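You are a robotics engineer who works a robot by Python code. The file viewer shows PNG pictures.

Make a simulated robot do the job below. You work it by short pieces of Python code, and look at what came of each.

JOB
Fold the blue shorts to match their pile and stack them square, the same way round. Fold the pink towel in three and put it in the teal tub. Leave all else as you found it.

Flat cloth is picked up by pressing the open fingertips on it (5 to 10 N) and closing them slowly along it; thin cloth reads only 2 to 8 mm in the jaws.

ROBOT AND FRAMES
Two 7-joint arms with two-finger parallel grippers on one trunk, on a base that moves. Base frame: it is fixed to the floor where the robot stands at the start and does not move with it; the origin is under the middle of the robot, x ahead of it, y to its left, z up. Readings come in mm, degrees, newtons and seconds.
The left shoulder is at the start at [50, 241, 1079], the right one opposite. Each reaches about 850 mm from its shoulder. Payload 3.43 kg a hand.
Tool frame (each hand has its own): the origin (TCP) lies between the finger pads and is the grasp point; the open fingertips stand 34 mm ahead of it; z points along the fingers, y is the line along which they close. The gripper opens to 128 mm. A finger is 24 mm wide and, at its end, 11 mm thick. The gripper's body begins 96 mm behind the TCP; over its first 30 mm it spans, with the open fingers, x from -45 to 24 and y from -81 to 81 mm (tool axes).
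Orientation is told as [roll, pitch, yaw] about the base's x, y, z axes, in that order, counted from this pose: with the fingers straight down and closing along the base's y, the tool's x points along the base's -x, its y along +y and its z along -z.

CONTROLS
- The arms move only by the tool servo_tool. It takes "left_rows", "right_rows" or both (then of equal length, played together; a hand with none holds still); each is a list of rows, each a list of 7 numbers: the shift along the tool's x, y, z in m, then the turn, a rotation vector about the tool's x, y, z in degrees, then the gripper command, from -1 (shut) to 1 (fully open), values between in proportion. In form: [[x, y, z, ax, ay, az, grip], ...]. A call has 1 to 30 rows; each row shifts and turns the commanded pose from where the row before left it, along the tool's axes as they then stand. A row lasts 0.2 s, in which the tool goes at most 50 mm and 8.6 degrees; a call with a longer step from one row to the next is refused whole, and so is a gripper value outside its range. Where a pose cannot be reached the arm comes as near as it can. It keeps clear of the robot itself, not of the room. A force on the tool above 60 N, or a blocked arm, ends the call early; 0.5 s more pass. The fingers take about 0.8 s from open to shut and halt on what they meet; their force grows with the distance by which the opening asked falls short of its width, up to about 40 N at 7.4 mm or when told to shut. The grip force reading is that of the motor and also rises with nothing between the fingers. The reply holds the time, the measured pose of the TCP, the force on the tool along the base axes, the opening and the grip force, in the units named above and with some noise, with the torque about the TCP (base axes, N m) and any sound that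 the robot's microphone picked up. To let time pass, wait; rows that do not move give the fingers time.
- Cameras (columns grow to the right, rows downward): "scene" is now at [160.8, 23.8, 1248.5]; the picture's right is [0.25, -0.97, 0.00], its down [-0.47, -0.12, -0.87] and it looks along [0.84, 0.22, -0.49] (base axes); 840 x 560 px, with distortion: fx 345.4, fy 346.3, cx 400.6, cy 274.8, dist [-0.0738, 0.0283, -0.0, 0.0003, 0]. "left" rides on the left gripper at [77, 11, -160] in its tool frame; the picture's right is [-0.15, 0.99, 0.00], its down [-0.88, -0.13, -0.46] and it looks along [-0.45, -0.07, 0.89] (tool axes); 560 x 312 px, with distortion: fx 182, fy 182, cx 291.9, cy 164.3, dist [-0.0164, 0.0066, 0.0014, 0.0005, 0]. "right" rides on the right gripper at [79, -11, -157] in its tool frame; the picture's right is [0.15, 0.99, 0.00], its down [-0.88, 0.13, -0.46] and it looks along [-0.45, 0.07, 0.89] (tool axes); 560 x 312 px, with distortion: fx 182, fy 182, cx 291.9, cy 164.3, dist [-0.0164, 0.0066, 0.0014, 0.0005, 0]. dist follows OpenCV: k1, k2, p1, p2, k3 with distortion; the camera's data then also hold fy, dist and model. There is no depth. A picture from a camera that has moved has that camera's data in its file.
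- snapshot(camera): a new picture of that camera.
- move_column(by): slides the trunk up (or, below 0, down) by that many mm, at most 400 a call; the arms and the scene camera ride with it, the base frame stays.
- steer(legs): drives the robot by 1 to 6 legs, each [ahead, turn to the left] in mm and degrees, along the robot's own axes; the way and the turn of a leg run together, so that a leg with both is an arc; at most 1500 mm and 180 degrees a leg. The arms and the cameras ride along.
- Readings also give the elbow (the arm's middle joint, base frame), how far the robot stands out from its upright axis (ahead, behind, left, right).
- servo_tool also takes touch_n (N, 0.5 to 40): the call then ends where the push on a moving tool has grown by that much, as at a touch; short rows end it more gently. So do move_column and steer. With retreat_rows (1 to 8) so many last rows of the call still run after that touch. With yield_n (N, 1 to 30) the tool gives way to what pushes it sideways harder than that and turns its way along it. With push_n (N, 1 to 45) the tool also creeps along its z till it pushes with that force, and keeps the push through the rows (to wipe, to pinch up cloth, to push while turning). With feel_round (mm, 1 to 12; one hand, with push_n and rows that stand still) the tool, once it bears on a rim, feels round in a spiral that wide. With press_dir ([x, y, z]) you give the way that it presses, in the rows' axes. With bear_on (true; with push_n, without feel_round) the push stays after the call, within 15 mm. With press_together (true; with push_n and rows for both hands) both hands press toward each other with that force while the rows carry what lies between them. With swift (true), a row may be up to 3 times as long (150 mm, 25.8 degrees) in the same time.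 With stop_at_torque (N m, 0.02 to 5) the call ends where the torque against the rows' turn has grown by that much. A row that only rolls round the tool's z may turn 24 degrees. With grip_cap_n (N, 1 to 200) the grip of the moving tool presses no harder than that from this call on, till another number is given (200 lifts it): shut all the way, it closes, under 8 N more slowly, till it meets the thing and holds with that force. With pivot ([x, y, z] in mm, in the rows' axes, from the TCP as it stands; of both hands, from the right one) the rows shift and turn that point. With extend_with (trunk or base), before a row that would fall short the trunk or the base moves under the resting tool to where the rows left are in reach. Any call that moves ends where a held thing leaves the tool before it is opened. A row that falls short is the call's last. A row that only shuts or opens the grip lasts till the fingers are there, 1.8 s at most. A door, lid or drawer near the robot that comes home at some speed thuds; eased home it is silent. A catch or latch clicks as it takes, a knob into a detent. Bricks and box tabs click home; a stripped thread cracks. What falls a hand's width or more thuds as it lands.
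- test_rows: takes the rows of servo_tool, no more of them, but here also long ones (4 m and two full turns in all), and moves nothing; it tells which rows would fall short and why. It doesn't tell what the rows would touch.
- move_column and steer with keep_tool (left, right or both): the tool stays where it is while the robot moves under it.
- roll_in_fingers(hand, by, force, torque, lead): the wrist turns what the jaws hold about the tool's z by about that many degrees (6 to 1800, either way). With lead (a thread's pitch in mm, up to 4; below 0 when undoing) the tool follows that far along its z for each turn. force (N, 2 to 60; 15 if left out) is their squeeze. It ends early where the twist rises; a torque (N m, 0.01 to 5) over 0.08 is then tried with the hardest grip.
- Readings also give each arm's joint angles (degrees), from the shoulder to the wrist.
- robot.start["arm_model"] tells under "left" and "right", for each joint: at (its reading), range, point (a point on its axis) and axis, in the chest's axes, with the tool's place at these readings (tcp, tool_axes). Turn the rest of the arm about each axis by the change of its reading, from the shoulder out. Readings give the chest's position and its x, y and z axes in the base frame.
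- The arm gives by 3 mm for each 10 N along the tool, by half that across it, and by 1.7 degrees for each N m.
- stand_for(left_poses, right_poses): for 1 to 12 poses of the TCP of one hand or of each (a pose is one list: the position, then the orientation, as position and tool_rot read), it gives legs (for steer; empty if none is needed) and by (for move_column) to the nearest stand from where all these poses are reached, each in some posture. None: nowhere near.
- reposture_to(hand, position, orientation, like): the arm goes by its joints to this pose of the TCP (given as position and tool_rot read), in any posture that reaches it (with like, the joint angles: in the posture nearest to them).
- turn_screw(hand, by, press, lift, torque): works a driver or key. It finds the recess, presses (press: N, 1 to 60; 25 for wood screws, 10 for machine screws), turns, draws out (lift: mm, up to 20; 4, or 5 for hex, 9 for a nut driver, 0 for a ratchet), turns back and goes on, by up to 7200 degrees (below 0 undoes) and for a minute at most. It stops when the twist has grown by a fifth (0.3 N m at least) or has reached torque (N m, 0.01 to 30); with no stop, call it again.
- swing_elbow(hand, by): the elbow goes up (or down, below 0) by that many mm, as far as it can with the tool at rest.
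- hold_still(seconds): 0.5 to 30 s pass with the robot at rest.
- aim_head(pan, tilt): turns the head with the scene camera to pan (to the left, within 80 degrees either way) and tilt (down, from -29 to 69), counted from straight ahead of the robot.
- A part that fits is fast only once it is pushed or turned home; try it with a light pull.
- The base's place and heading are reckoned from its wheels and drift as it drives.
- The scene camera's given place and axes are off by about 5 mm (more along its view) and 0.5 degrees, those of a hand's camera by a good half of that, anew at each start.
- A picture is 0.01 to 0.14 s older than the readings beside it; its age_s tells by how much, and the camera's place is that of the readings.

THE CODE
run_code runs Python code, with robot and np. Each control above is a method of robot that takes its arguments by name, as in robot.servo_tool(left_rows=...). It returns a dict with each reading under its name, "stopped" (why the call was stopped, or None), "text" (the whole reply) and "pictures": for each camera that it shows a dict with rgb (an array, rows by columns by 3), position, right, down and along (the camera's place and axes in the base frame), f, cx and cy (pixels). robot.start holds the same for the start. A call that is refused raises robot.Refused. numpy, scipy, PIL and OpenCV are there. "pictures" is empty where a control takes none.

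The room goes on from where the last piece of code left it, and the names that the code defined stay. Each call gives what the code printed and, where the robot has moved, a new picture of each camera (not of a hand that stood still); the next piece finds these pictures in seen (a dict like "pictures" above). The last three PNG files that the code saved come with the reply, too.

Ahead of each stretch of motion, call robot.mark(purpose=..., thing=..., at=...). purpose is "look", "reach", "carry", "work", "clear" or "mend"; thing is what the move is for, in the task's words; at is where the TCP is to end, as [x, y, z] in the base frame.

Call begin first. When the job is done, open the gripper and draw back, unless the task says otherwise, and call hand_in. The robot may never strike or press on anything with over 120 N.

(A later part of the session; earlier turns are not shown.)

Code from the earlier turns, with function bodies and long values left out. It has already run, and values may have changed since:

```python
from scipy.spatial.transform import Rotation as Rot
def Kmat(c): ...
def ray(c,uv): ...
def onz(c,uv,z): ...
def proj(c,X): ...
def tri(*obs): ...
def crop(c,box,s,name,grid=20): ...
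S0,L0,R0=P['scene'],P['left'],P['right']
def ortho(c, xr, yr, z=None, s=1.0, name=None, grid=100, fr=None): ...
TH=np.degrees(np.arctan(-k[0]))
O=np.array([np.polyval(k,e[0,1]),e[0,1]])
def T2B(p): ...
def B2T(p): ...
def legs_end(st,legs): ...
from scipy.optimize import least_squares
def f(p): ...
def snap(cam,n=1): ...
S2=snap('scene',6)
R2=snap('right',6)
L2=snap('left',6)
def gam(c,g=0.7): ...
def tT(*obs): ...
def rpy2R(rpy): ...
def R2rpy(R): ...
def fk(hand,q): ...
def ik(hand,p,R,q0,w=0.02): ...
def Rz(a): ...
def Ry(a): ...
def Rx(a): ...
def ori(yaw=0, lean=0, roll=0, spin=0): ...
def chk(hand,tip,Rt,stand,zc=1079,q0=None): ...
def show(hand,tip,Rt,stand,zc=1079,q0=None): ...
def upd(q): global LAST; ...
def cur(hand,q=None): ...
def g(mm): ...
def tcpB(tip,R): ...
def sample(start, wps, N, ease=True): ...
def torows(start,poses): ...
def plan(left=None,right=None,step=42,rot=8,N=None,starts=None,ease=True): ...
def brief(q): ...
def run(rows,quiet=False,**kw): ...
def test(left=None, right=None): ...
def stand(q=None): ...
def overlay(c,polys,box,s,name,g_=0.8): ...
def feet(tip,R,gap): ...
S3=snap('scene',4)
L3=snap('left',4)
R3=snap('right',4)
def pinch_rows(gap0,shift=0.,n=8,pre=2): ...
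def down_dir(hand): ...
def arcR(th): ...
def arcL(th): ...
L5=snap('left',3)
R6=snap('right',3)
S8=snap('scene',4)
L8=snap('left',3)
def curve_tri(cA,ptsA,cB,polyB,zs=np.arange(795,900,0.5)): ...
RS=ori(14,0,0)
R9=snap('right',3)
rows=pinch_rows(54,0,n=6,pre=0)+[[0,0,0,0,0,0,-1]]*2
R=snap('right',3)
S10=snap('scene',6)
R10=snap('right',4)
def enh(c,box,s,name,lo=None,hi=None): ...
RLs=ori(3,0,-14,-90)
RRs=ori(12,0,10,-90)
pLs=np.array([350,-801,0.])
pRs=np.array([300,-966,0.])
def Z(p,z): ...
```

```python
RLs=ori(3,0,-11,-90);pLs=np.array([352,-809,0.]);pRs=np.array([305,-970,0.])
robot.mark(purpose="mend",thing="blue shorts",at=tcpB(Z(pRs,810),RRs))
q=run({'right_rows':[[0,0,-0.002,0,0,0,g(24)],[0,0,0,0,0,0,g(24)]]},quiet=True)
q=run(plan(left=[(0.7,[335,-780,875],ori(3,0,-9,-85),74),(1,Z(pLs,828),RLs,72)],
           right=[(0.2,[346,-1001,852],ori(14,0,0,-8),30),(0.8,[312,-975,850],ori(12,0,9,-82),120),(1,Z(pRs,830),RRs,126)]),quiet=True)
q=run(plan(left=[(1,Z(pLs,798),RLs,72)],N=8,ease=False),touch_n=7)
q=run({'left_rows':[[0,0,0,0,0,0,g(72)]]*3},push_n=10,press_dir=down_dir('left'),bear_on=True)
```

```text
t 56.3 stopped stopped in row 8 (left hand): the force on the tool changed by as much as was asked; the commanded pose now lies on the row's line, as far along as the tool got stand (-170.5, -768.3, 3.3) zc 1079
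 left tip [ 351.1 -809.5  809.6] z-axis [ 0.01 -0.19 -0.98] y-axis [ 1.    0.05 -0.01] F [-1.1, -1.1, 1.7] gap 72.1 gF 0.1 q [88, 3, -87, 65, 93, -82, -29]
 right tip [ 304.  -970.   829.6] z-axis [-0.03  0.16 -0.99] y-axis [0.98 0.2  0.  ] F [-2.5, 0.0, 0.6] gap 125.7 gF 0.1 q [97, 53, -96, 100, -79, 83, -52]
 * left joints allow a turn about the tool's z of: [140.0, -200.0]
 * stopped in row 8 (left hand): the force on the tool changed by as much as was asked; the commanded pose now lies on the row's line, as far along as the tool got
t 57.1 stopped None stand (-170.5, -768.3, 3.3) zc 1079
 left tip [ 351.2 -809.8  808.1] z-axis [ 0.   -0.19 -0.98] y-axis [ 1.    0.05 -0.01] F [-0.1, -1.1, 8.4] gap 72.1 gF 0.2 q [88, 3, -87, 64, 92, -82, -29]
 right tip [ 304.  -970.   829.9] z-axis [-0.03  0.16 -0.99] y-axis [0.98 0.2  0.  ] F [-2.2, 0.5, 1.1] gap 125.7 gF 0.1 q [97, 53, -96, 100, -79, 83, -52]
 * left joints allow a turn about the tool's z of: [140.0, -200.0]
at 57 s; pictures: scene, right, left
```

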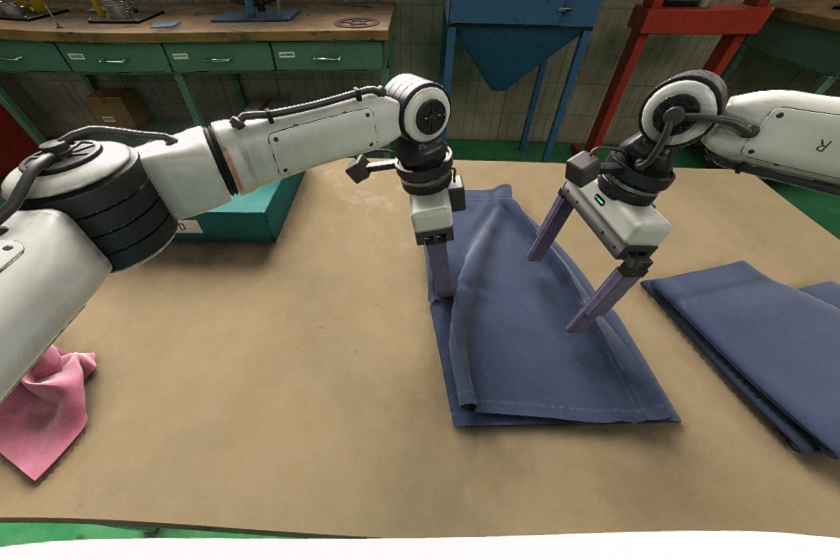

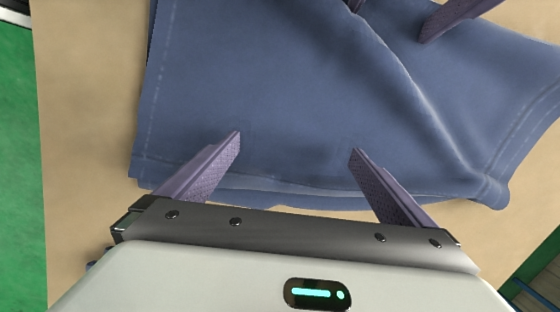

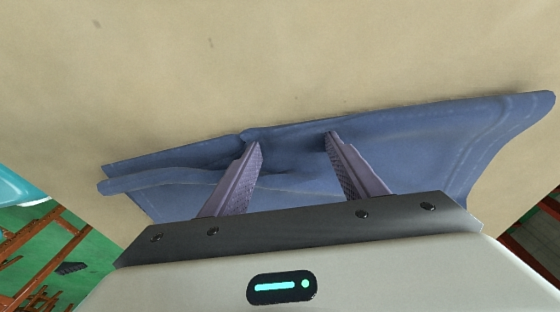

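```python
robot.mark(purpose="mend",thing="blue shorts",at=tcpB(Z(pRs+[0,-40,0],809),RRs))
q=run(plan(right=[(1,Z(pRs,800),RRs,126)],N=8,ease=False),touch_n=5,quiet=True)
p,_=cur('right');print(p,q['stopped'])
q=run(plan(right=[(1,p+[0,-40,0],RRs,126)],N=7,ease=False),push_n=4,press_dir=down_dir('right'))
S11=snap('scene',4);R11=snap('right',3)
enh(S11,(410,170,700,440),4,'a.png');enh(R11,(100,0,540,230),3,'c.png')
```

```text
[ 304.7770253  -969.94392201  807.0165874 ] stopped in row 8 (right hand): the force on the tool changed by as much as was asked; the commanded pose now lies on the row's line, as far along as the tool got
t 61.3 stopped None stand (-170.5, -768.3, 3.3) zc 1079
 left tip [ 350.9 -810.3  807.9] z-axis [ 0.   -0.2  -0.98] y-axis [ 1.    0.06 -0.01] F [0.1, -1.4, 10.1] gap 72.1 gF 0.0 q [88, 3, -87, 64, 92, -82, -29]
 right tip [  304.9 -1008.6   806.6] z-axis [-0.04  0.18 -0.98] y-axis [0.98 0.21 0.  ] F [-3.0, 2.3, 3.4] gap 125.5 gF 0.1 q [93, 58, -96, 99, -80, 81, -59]
 * right joints allow a turn about the tool's z of: [230.0, -110.0]
at 61 s; pictures: scene, right, a.png, c.png
```

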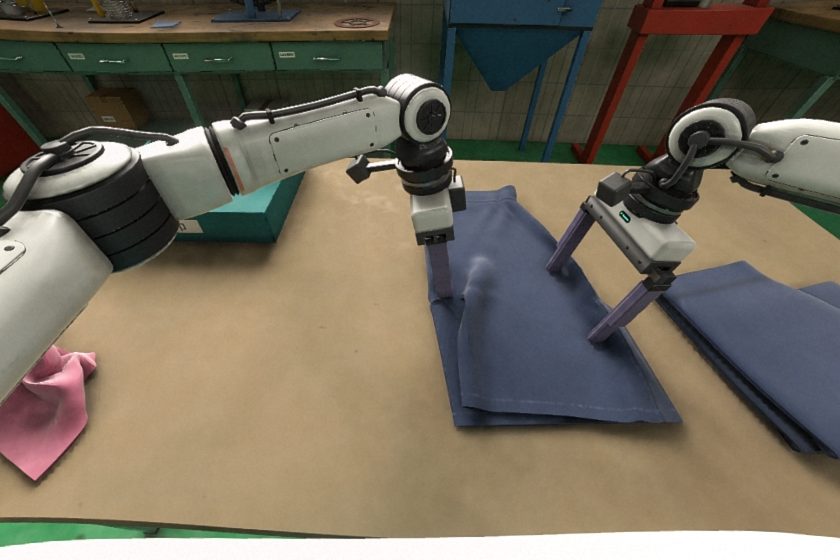

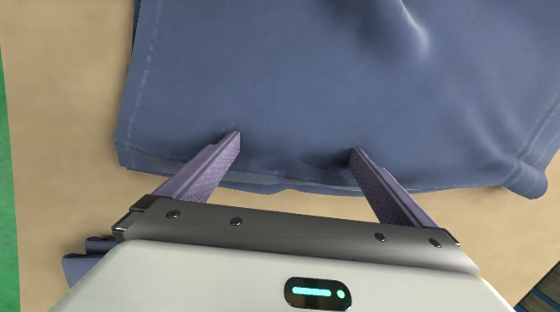

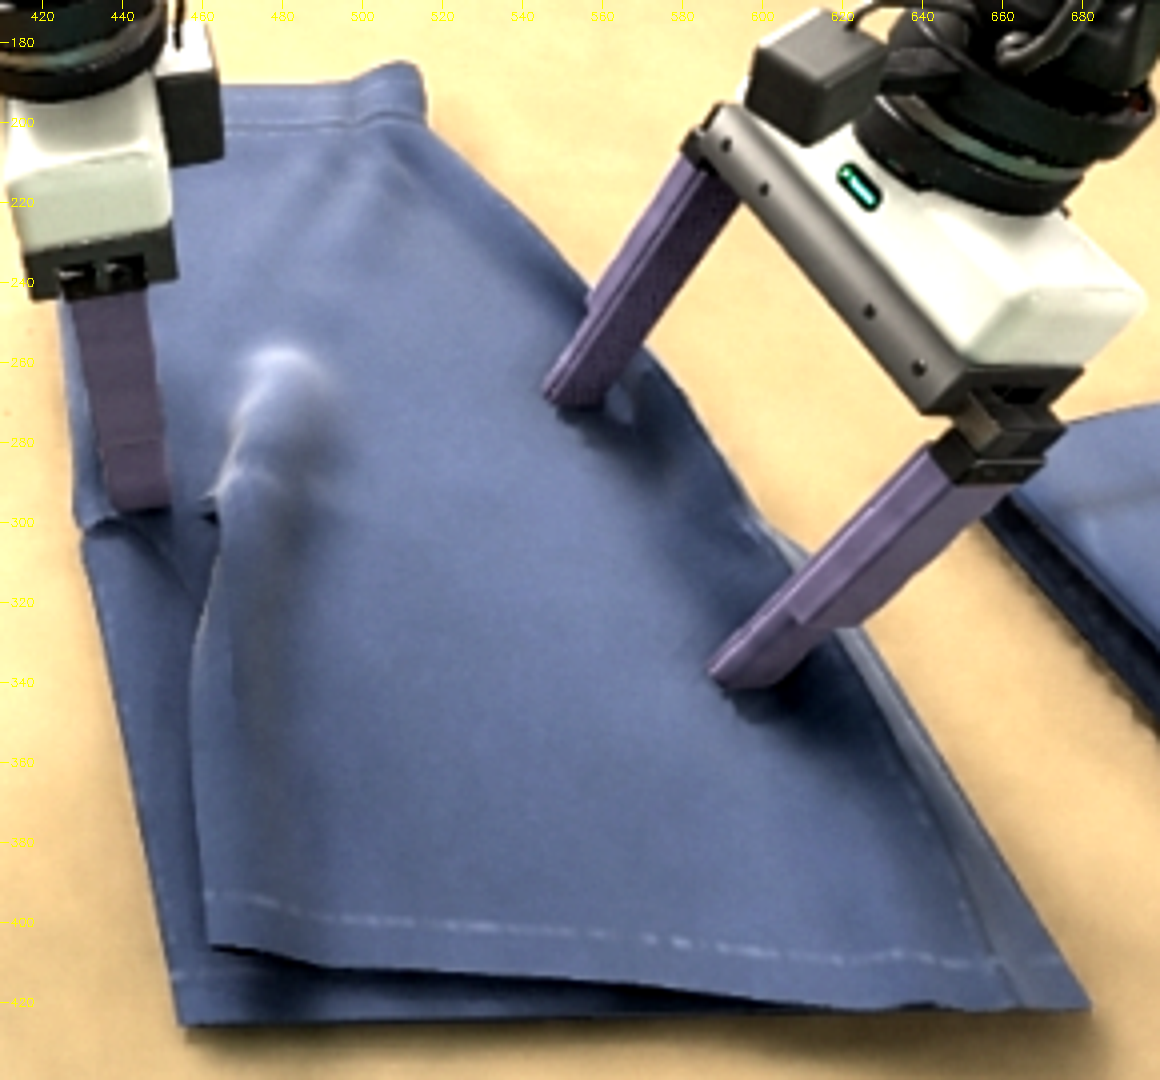

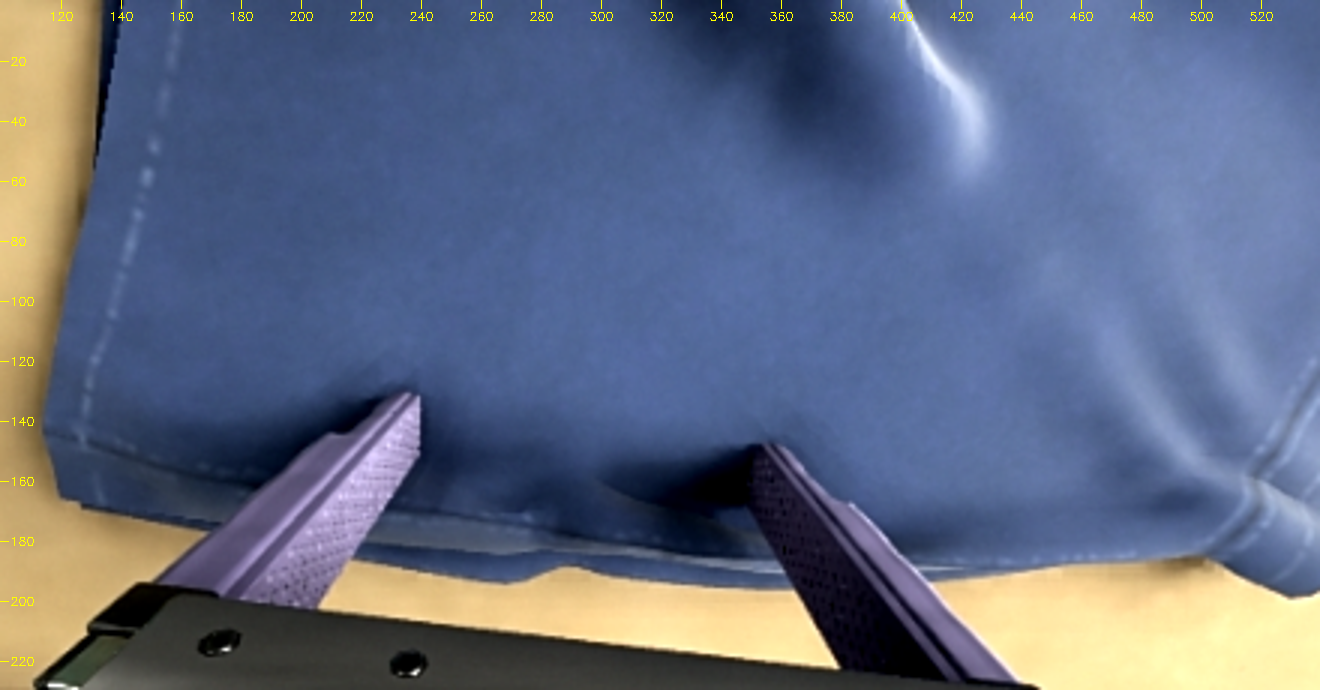

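```python
crop(gam(L5),(120,85,270,235),9,'a.png');crop(gam(R9),(0,0,210,115),7,'b.png');crop(gam(S11,0.6),(630,245,840,470),6,'c.png')
```

```text
at 61 s; pictures: a.png, b.png, c.png
```

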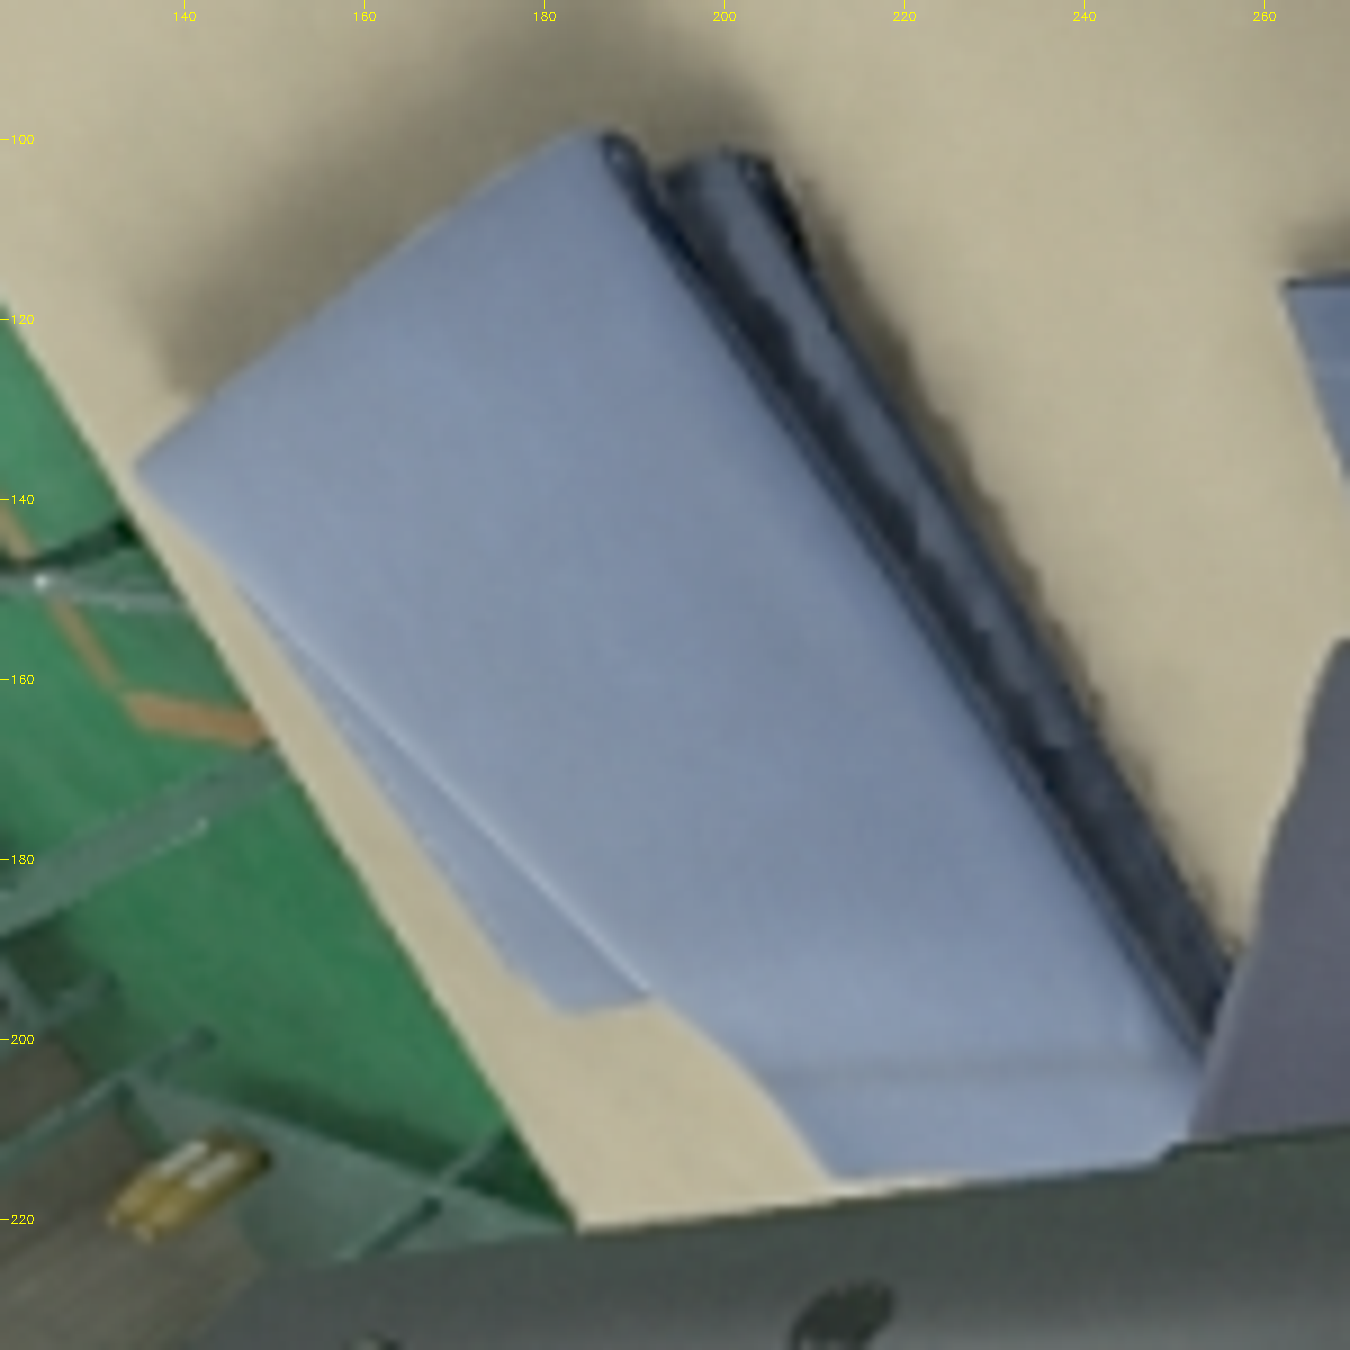

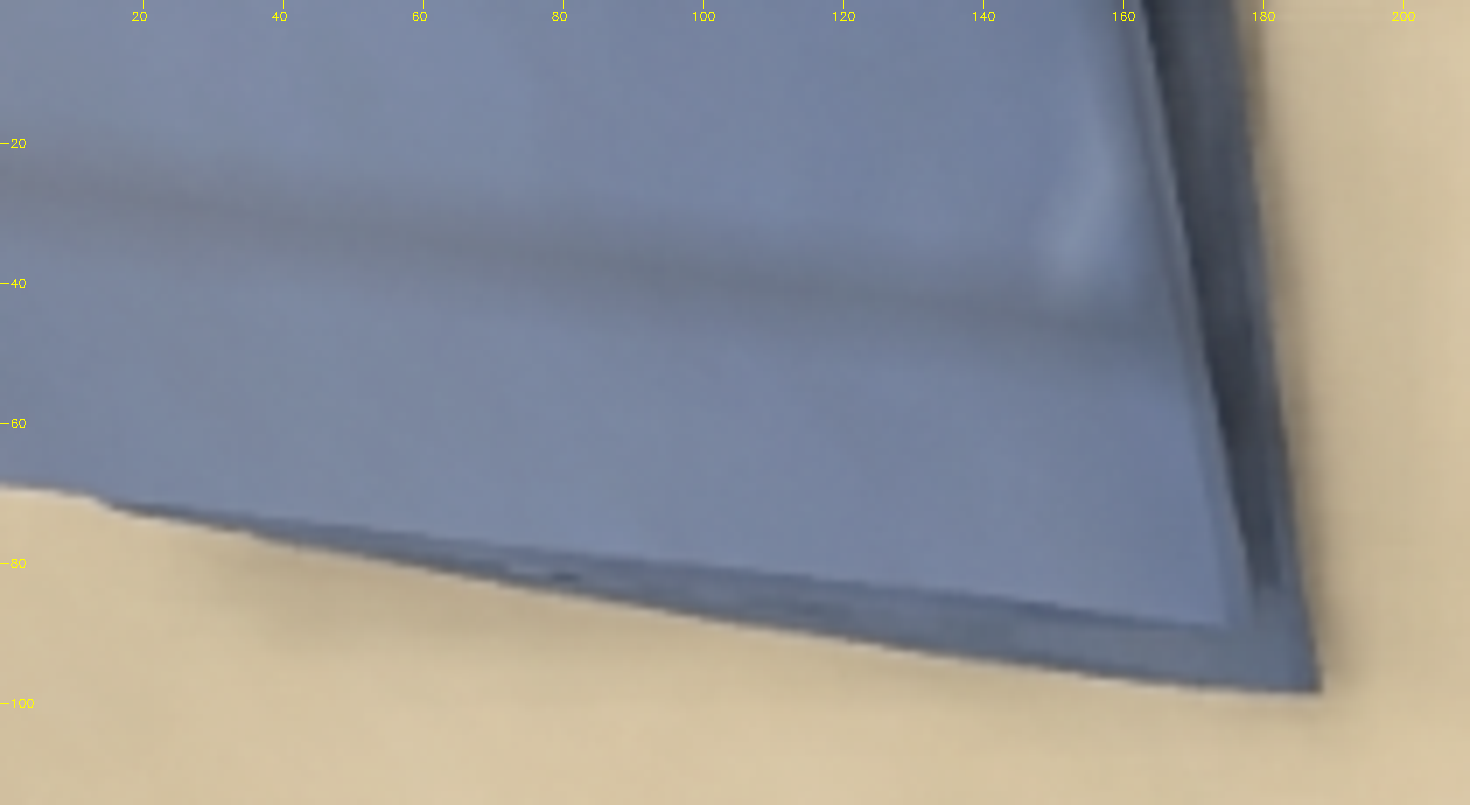

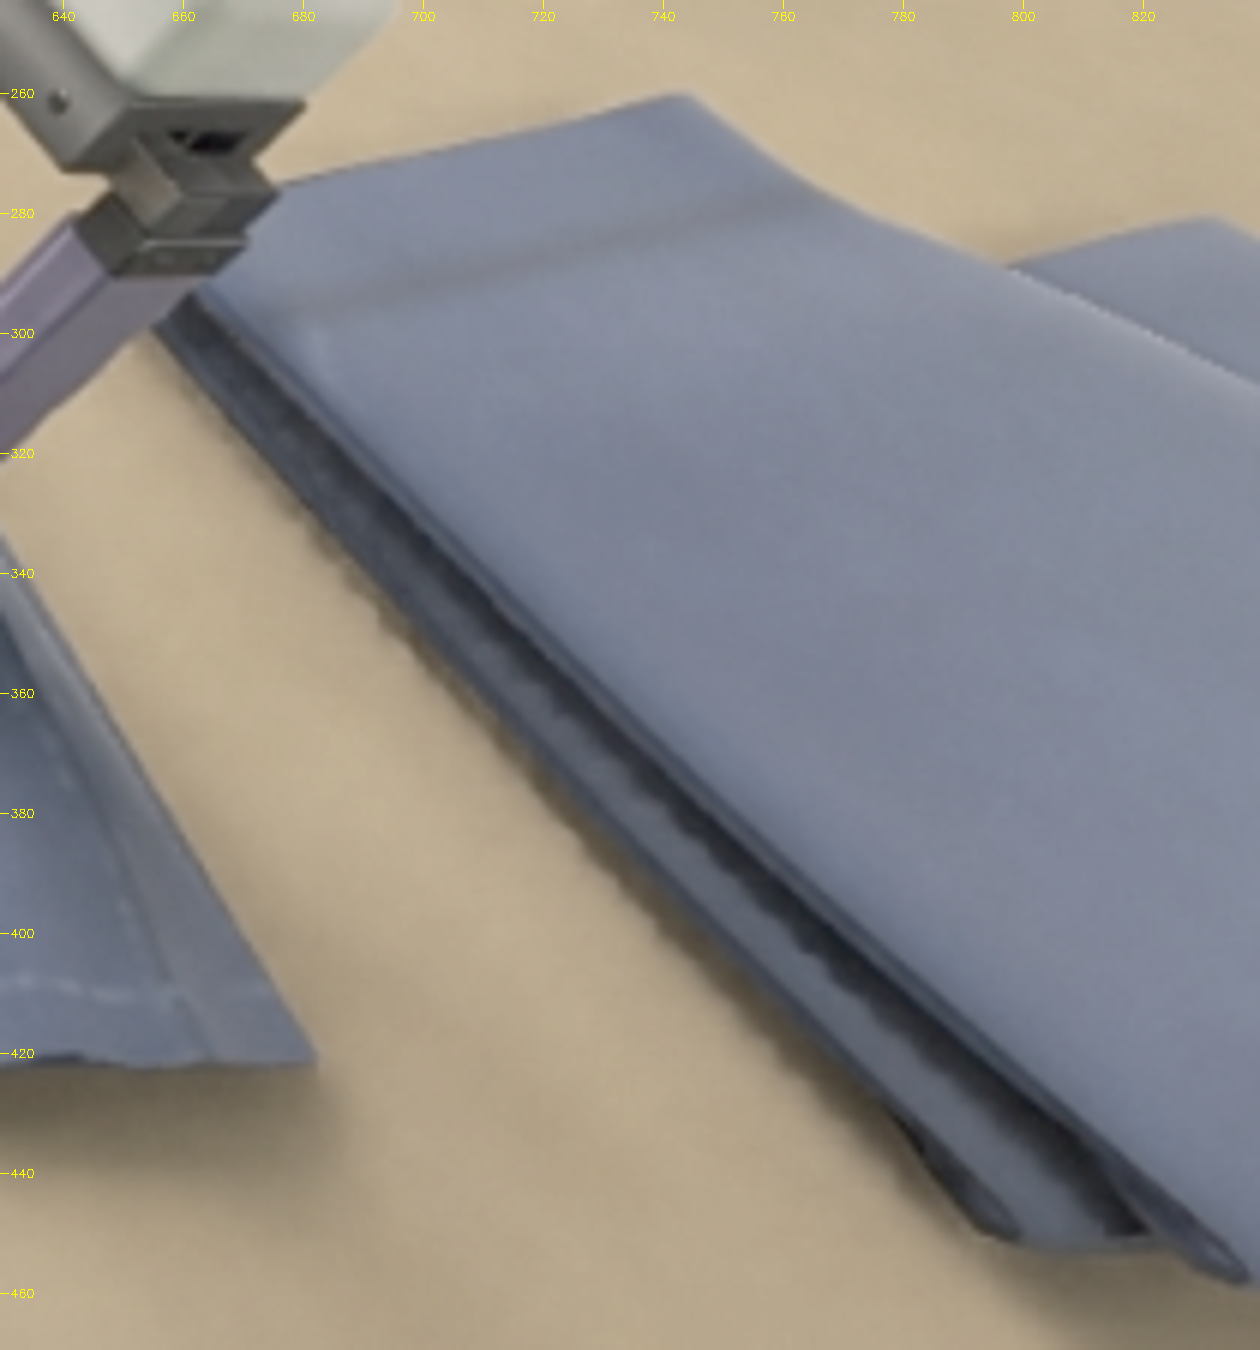

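```python
CAL={'scene':np.zeros(6),'left':np.zeros(6),'right':np.zeros(6)}
def fix(c,name,cal=None):
    x=(cal or CAL)[name];B=np.stack([c['right'],c['down'],c['along']],1);U,_,Vt=np.linalg.svd(B);B=U@Vt
    B2=B@Rot.from_rotvec(np.radians(x[3:])).as_matrix();d=dict(c)
    d['position']=c['position']+B@x[:3];d['right'],d['down'],d['along']=B2.T;return d
s_,l_,r_='scene','left','right'
OBS={'lowFL':[(S2,s_,(513.5,344)),(R2,r_,(177.5,109)),(R9,r_,(188.3,98.3)),(S8,s_,(640,282.5)),(R10,r_,(173,104.3))],
'topFL':[(S2,s_,(521.5,339.5)),(R2,r_,(169.5,104.5)),(R9,r_,(175.5,88.7)),(S8,s_,(650.5,280))],
'topFR':[(S2,s_,(579,302)),(R2,r_,(71,112)),(L5,l_,(212,215.3)),(S11,s_,(744,260))],
'hemR':[(S2,s_,(634,302.5)),(L5,l_,(182,197)),(S11,s_,(832.5,280.5))],
'topNR':[(S2,s_,(751,358)),(L5,l_,(134.5,136.3))],
'topNL':[(S2,s_,(688,449)),(L5,l_,(186.5,99)),(S11,s_,(837,458))],
'lowNL':[(S2,s_,(667,453.5)),(L5,l_,(202.5,101.5)),(S11,s_,(797,451))],
'Lout':[(L2,l_,(333,58)),(L3,l_,(318,117.5)),(S3,s_,(170,406))],
'Lin':[(L2,l_,(167.5,75.5)),(L3,l_,(119.5,150)),(R2,r_,(422,12)),(S3,s_,(392.5,420))],
'Rin':[(L2,l_,(129.5,82)),(L3,l_,(73,156)),(S2,s_,(378,559)),(S3,s_,(450,423))],
'Rout':[(S2,s_,(589,469)),(S3,s_,(684,427))],
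'crotch':[(S2,s_,(321.5,427)),(S3,s_,(422,300.5)),(R2,r_,(360,123)),(L2,l_,(187,175))],
'tabFR':[(S2,s_,(558,231)),(R2,r_,(25,219)),(S8,s_,(750,168.5)),(R6,r_,(34,165))],
'tubNR':[(S3,s_,(275,242)),(L8,l_,(404,77)),(R3,r_,(476,77)),(R6,r_,(462,152)),(S2,s_,(137,407))]}
def toolcam(pos,rt,dn,al): return dict(position=np.array(pos,float),right=np.array(rt),down=np.array(dn),along=np.array(al),f=182.,fy=182.,cx=291.9,cy=164.3,dist=L0['dist'])
def in_tool(c,hand,q):
    R=rpy2R(q[hand+'_tool_rot']);d=dict(c);d['position']=R.T@(c['position']-np.array(q[hand+'_position']))
    for k in('right','down','along'):d[k]=R.T@c[k]
    return d
TL,TR=in_tool(L0,'left',robot.start),in_tool(R0,'right',robot.start);print(TL['position'],TR['position'])
FING=[(TL,l_,(12,25,34),(314,132)),(TL,l_,(12,-25,34),(266.5,139.5)),(TL,l_,(12,-64,34),(234,145)),(TL,l_,(12,64,34),(350.5,127.5)),
      (TR,r_,(12,-25,34),(273.5,136)),(TR,r_,(12,25,34),(320,142.5)),(TR,r_,(12,-64,34),(237.5,131.5)),(TR,r_,(12,64,34),(353,148))]
names=list(OBS);X0=np.array([tri(*[(c,uv) for c,n,uv in OBS[k]])[0] for k in names])
def resid(x):
    cal={'scene':x[:6],'left':x[6:12],'right':x[12:18]};X=x[18:].reshape(-1,3);o=[]
    for k,p in zip(names,X):
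        for c,n,uv in OBS[k]: o+=list((proj(fix(c,n,cal),p)[0]-uv)/0.8)
    for c,n,p,uv in FING: o+=list((proj(fix(c,n,cal),p)[0]-uv)/1.2)
    o+=list(x[:6]/[4,4,6,.5,.5,.5])+list(x[6:12]/[2.5,2.5,3.5,.3,.3,.3])+list(x[12:18]/[2.5,2.5,3.5,.3,.3,.3])
    for k in('Lin','Rin','Rout','crotch'):o.append((X[names.index(k),2]-804)/2)
    for k in('tabFR','tubNR'):o.append((X[names.index(k),2]-800)/2)
    return np.array(o)
sol=least_squares(resid,np.r_[np.zeros(18),X0.ravel()],loss='soft_l1')
x=sol.x;CAL={'scene':x[:6],'left':x[6:12],'right':x[12:18]}
for k in CAL:print(k,CAL[k].round(2))
print('rms',np.sqrt(np.mean(sol.fun**2)))
PT={k:B2T(p) for k,p in zip(names,x[18:].reshape(-1,3))}
for k in PT:print(k,PT[k].round(0))
```

```text
[  77.88033367   11.33594402 -160.8       ] [  78.9  -10.9 -157.2]
scene [ -0.22   0.63 -11.94  -0.2   -0.03   0.53]
left [-0.4   1.47  2.42 -0.03 -0.05 -0.08]
right [-4.94  1.62  1.62  0.34  0.1  -0.18]
rms 17.879356523892664
lowFL [  350. -1136.   804.]
topFL [  340. -1142.   822.]
topFR [  389. -1318.   827.]
hemR [  352. -1432.   823.]
topNR [  158. -1470.   834.]
topNL [   84. -1210.   837.]
lowNL [   92. -1192.   823.]
Lout [ 113. -462.  808.]
Lin [ 115. -742.  804.]
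Rin [ 116. -811.  805.]
Rout [  118. -1095.   804.]
crotch [ 301. -776.  802.]
tabFR [  733. -1562.   800.]
tubNR [ 425. -504.  799.]
at 61 s; pictures: none, as the robot has not moved
```

```python
def report(x,thr=2.0):
    cal={'scene':x[:6],'left':x[6:12],'right':x[12:18]};bad=[]
    for k,p in zip(names,x[18:].reshape(-1,3)):
        for i,(c,n,uv) in enumerate(OBS[k]):
            e=proj(fix(c,n,cal),p)[0]-uv
            if np.linalg.norm(e)>thr: print(k,i,n,uv,e.round(1))
            if np.linalg.norm(e)>8: bad.append((k,i))
    for c,n,p,uv in FING: print('f',n,(proj(fix(c,n,cal),p)[0]-uv).round(1),end=';')
    print();return bad
bad=report(x)
for k,i in sorted(bad,reverse=True): OBS[k].pop(i)
sol=least_squares(resid,x,loss='soft_l1');x=sol.x;CAL={'scene':x[:6],'left':x[6:12],'right':x[12:18]}
for k in CAL:print(k,CAL[k].round(2))
print('rms',np.sqrt(np.mean(sol.fun**2)));report(x)
PT={k:B2T(p) for k,p in zip(names,x[18:].reshape(-1,3))}
for k in PT:print(k,PT[k].round(0))
```

```text
Lin 1 left (119.5, 150) [-1.1 -2. ]
crotch 3 left (187, 175) [-0.4 -2.9]
tubNR 2 right (476, 77) [-4.4  0.4]
tubNR 3 right (462, 152) [139.2 -95.8]
f left [-0.3  1.3];f left [2.6 0.2];f left [ 1.4 -0.5];f left [-0.9  0.8];f right [0.8 0.3];f right [-0.8  0.2];f right [ 0.7 -0.4];f right [ 0.2 -0.4];
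scene [ -0.42   0.88 -12.18  -0.09   0.02   0.55]
left [-0.17  1.45  3.15 -0.08 -0.11 -0.07]
right [-3.37  0.65  2.4   0.1  -0.24 -0.11]
rms 0.7124134871017092
crotch 3 left (187, 175) [-0.3 -2.5]
f left [-0.2  1.1];f left [ 2.5 -0. ];f left [ 1.2 -0.6];f left [-0.7  0.5];f right [0.3 0.3];f right [-1.   0.2];f right [ 0.2 -0.2];f right [ 0.2 -0.4];
lowFL [  349. -1134.   807.]
topFL [  339. -1140.   824.]
topFR [  388. -1318.   828.]
hemR [  354. -1437.   822.]
topNR [  159. -1474.   832.]
topNL [   84. -1213.   835.]
lowNL [   93. -1195.   821.]
Lout [ 114. -462.  808.]
Lin [ 116. -742.  803.]
Rin [ 117. -811.  805.]
Rout [  118. -1096.   804.]
crotch [ 302. -776.  801.]
tabFR [  735. -1567.   800.]
tubNR [ 423. -506.  802.]
at 61 s; pictures: none, as the robot has not moved
```

```python
_snap=snap
def snap(cam,n=1): return fix(_snap(cam,n),cam)
S11c=fix(S11,'scene');S8c=fix(S8,'scene')
for nm,uv,z in (('waist edge mid',(470,190.5),808),('hem R',(682,421.5),803),('hem in low',(454,425.5),803),('hem in top',(462,406),808),('crotch',(429.5,301),805)):
    print(nm,B2T(onz(S11c,uv,z)).round(0))
RLg=ori(2,0,-3.5);RRg=ori(6,0,3.5)
pLg=np.array([322,-797,0.]);pRg=np.array([329,-1038,0.])
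rows=plan(left=[(0.2,[350,-806,840],ori(3,0,-10,-84),70),(1,Z(pLg,850),RLg,54)],right=[(0.2,[307,-1012,838],ori(11,0,9,-84),120),(1,Z(pRg,850),RRg,58)])
t=robot.test_rows(**rows)['text'];print(t,len(rows['left_rows']))
robot.mark(purpose="reach",thing="blue shorts",at=tcpB(Z(pRg,805),RRg))
if 'every row' in t: q=run(rows)
S12=snap('scene',4);L12=snap('left',3);R12=snap('right',3)
overlay(L12,feet(Z(pLg,803),RLg,54),(170,40,410,210),6,'a.png');overlay(R12,feet(Z(pRg,803),RRg,58),(170,40,410,210),6,'b.png')
ortho(S12,(50,650),(-1300,-650),z=806,fr=(O,TH),name='c.png',s=2,grid=50)
```

```text
waist edge mid [ 592. -875.  808.]
hem R [  125. -1098.   803.]
hem in low [ 112. -816.  803.]
hem in top [ 135. -826.  808.]
crotch [ 298. -787.  805.]
every row is in reach 17
t 65.3 stopped None stand (-170.5, -768.3, 3.3) zc 1079
 left tip [ 322.7 -795.   844.6] z-axis [ 0.01 -0.06 -1.  ] y-axis [-0.03  1.   -0.06] F [-3.3, -0.3, -3.4] gap 58.2 gF 0.0 q [94, 2, -88, 70, 94, -90, 66]
 right tip [  329.3 -1039.3   848.3] z-axis [-0.01  0.05 -1.  ] y-axis [-0.1   0.99  0.06] F [1.0, -0.1, -2.5] gap 57.6 gF 0.1 q [96, 56, -91, 94, -84, 92, -143]
 * left joints allow a turn about the tool's z of: [230.0, -100.0]
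 * right joints allow a turn about the tool's z of: [310.0, -20.0]
at 65 s; pictures: scene, right, left, a.png, b.png, c.png
```

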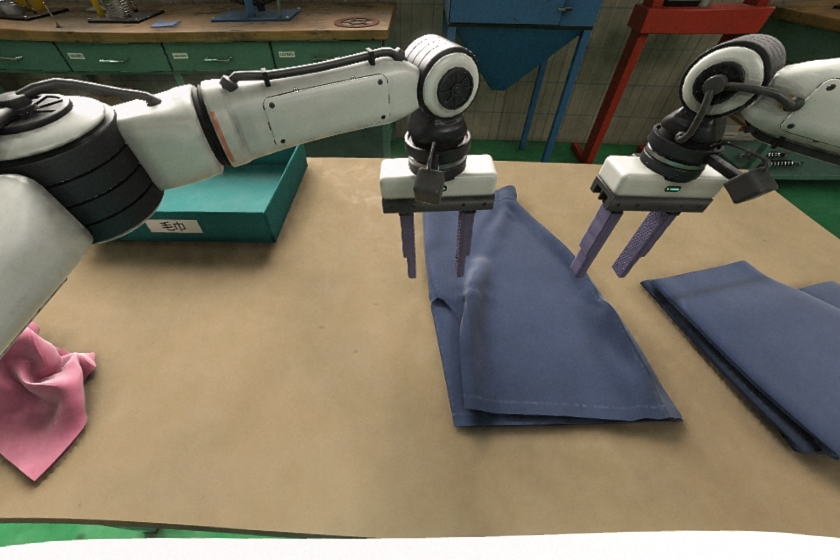

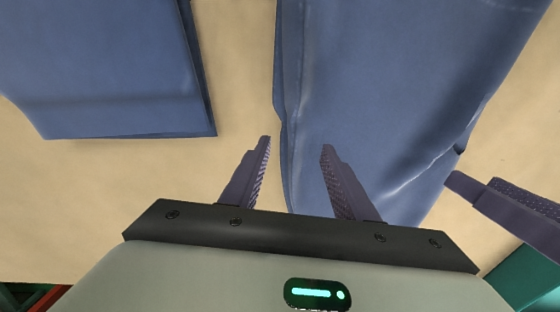

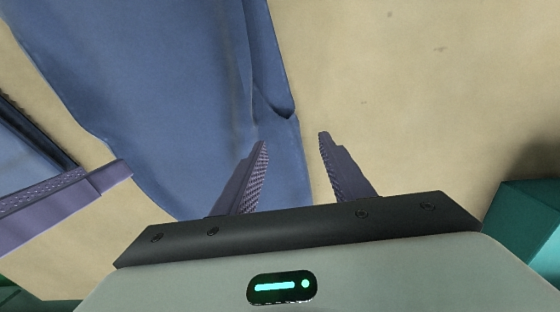

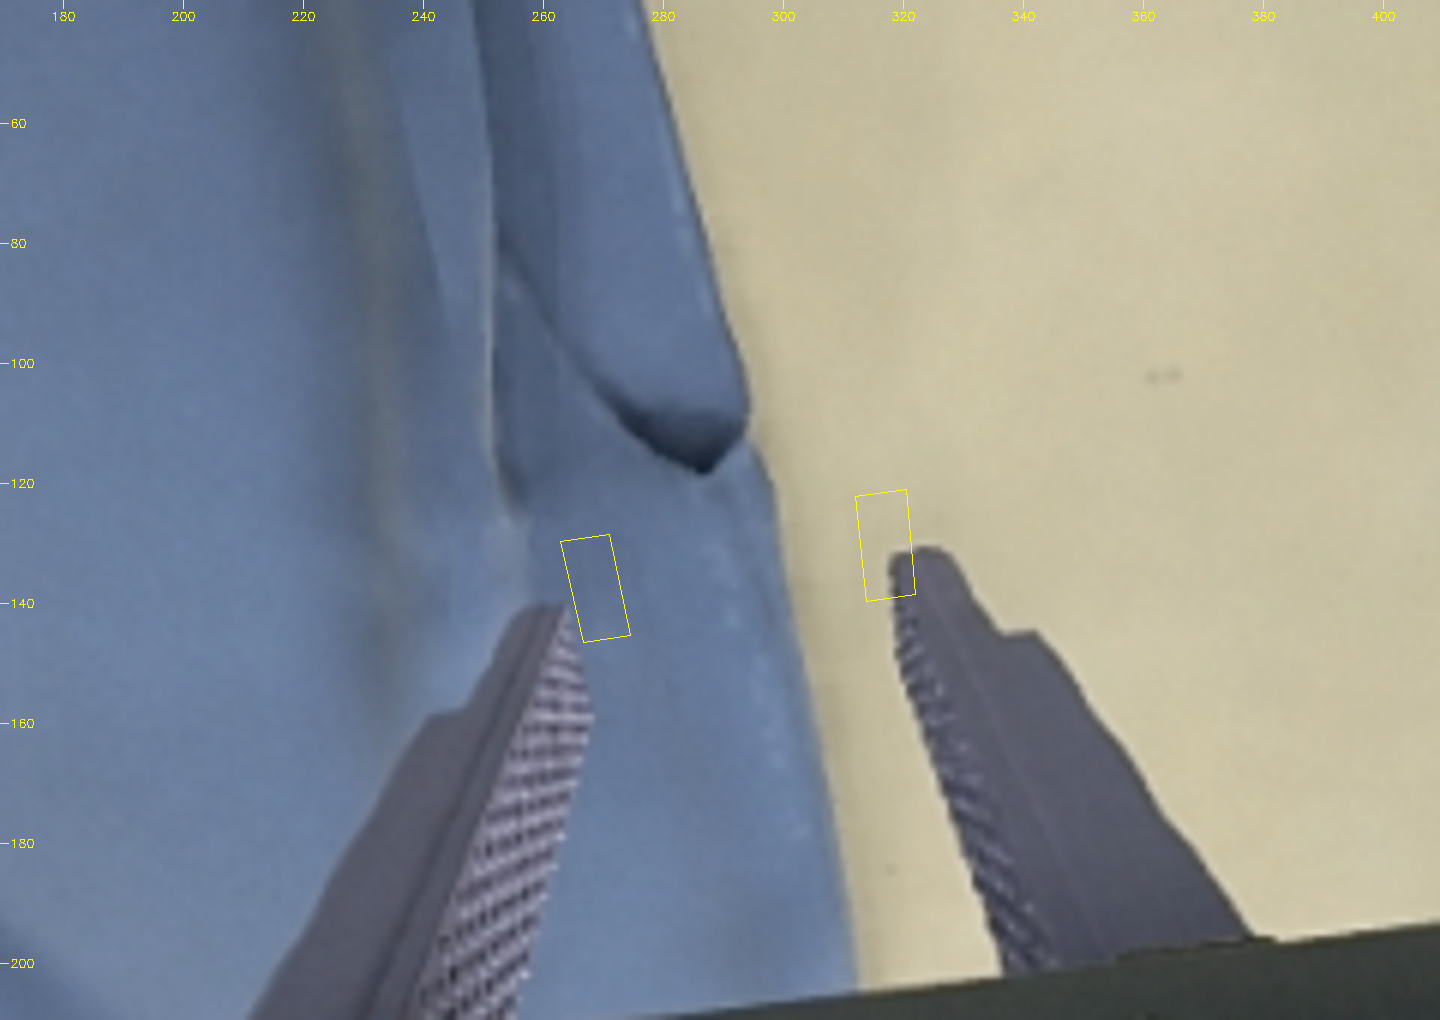

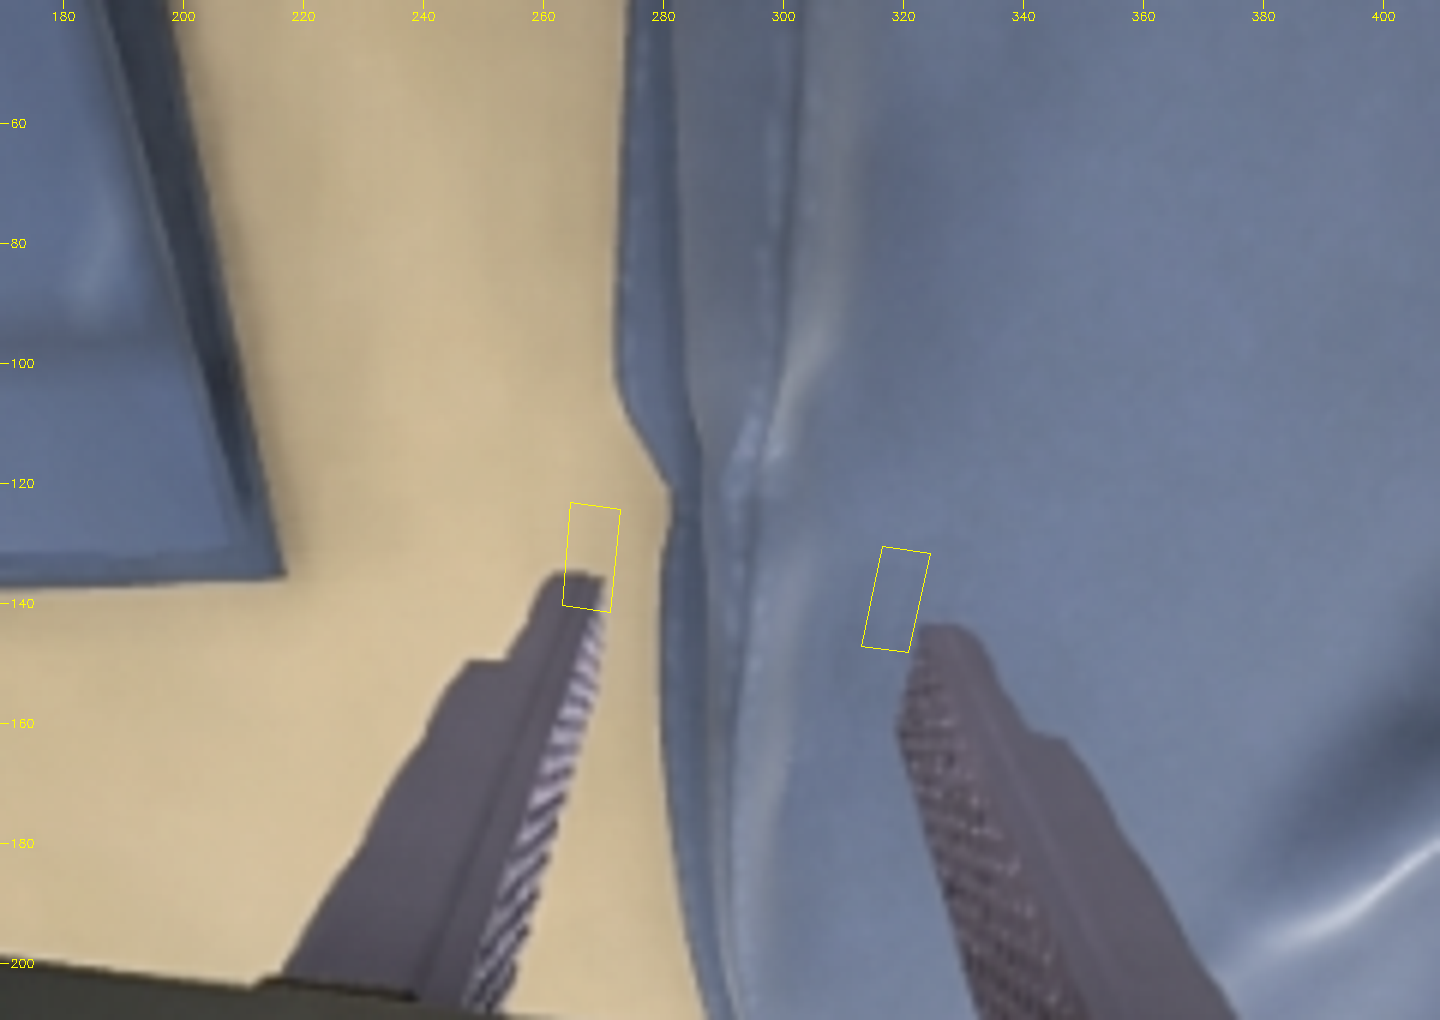

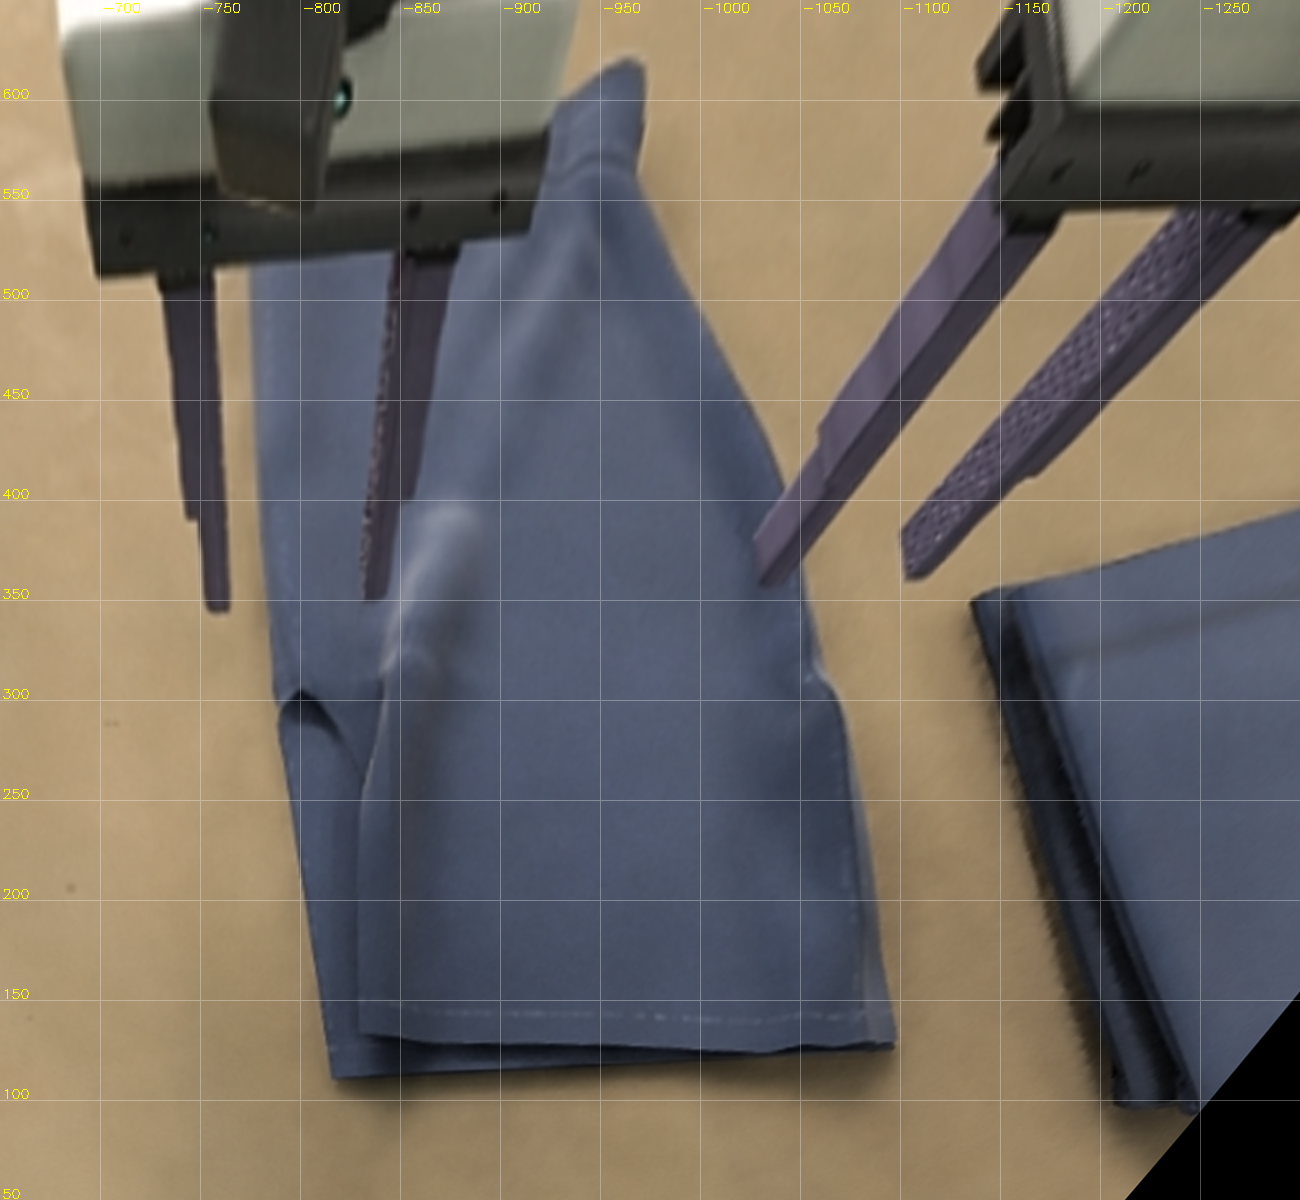

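```python
pLg=np.array([322,-803,0.]);pRg=np.array([332,-1038,0.]);RLg=ori(3,0,-3.5);RRg=ori(6,0,3.5)
robot.mark(purpose="reach",thing="blue shorts",at=tcpB(Z(pLg,804),RLg))
q=run(plan(left=[(1,Z(pLg,816),RLg,54)],right=[(1,Z(pRg,816),RRg,58)],N=4),quiet=True)
q=run(plan(left=[(1,Z(pLg,796),RLg,54)],N=6,ease=False),touch_n=6,quiet=True)
q=run(plan(right=[(1,Z(pRg,796),RRg,58)],N=6,ease=False),touch_n=6)
def edge_pinch(hand,yaw,sgn,g0,a0=3.5,a1=9.,n=9,gend=11.,lean=0):
    # sgn=+1: outer finger on the right (-y of the tool), inner on +y. The inner pad edge stays put.
    tip,R=cur(hand);P_in=tip+sgn*R[:,1]*g0/2;poses=[];gaps=[]
    cmd=[g0,g0]+list(np.linspace(g0,0,n+1)[1:])+[0,0,0]
    for k,gc in enumerate(cmd):
        ge=max(gend,cmd[max(k-1,0)])
        a=np.degrees(np.arcsin(np.sin(np.radians(a0))*(g0+11)/(ge+11)));a=min(a,a1)
        Rk=Rz(yaw)@Rx(sgn*(a-a0))@Rz(-yaw)@R
        poses.append((P_in-sgn*Rk[:,1]*ge/2,Rk,gc))
    return torows((tip,R,g0),poses)
if cur('left')[0][2]<809 and cur('right')[0][2]<809:
    robot.mark(purpose="work",thing="blue shorts",at=tcpB([322,-825,804],RLg))
    q=run({'left_rows':edge_pinch('left',3,-1,54),'right_rows':edge_pinch('right',6,1,58)},push_n=7)
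S13=snap('scene',4);L13=snap('left',3);R13=snap('right',3)
crop(gam(L13),(200,40,380,180),7,'a.png');crop(gam(R13),(200,40,380,180),7,'b.png');enh(S13,(390,180,700,440),4,'c.png')
```

```text
t 70.3 stopped stopped in row 6 (right hand): the force on the tool changed by as much as was asked; the commanded pose now lies on the row's line, as far along as the tool got stand (-170.5, -768.3, 3.3) zc 1080
 left tip [ 322.3 -803.1  803.4] z-axis [ 0.   -0.06 -1.  ] y-axis [-0.06  1.   -0.06] F [-0.9, -0.4, 0.7] gap 54.1 gF 0.1 q [90, 1, -91, 69, 92, -85, 68]
 right tip [  332.2 -1037.9   803.1] z-axis [-0.    0.06 -1.  ] y-axis [-0.11  0.99  0.06] F [-1.4, 0.4, 2.8] gap 57.4 gF 0.1 q [92, 56, -94, 95, -86, 86, -144]
 * right joints allow a turn about the tool's z of: [310.0, -20.0]
 * stopped in row 6 (right hand): the force on the tool changed by as much as was asked; the commanded pose now lies on the row's line, as far along as the tool got
t 78.3 stopped None stand (-170.5, -768.3, 3.3) zc 1080
 left tip [ 323.7 -823.3  803.4] z-axis [ 0.01 -0.16 -0.99] y-axis [-0.06  0.99 -0.16] F [-2.0, 2.5, 6.4] gap 8.7 gF 14.0 q [88, 2, -89, 70, 92, -82, 68]
 right tip [  329.3 -1015.2   805.1] z-axis [-0.02  0.15 -0.99] y-axis [-0.1   0.98  0.15] F [-0.2, 0.2, 6.5] gap 6.5 gF 15.4 q [90, 56, -91, 94, -83, 83, -145]
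 * left joints allow a turn about the tool's z of: [240.0, -100.0]
 * right joints allow a turn about the tool's z of: [320.0, -20.0]
at 78 s; pictures: scene, right, left, a.png, b.png, c.png
```

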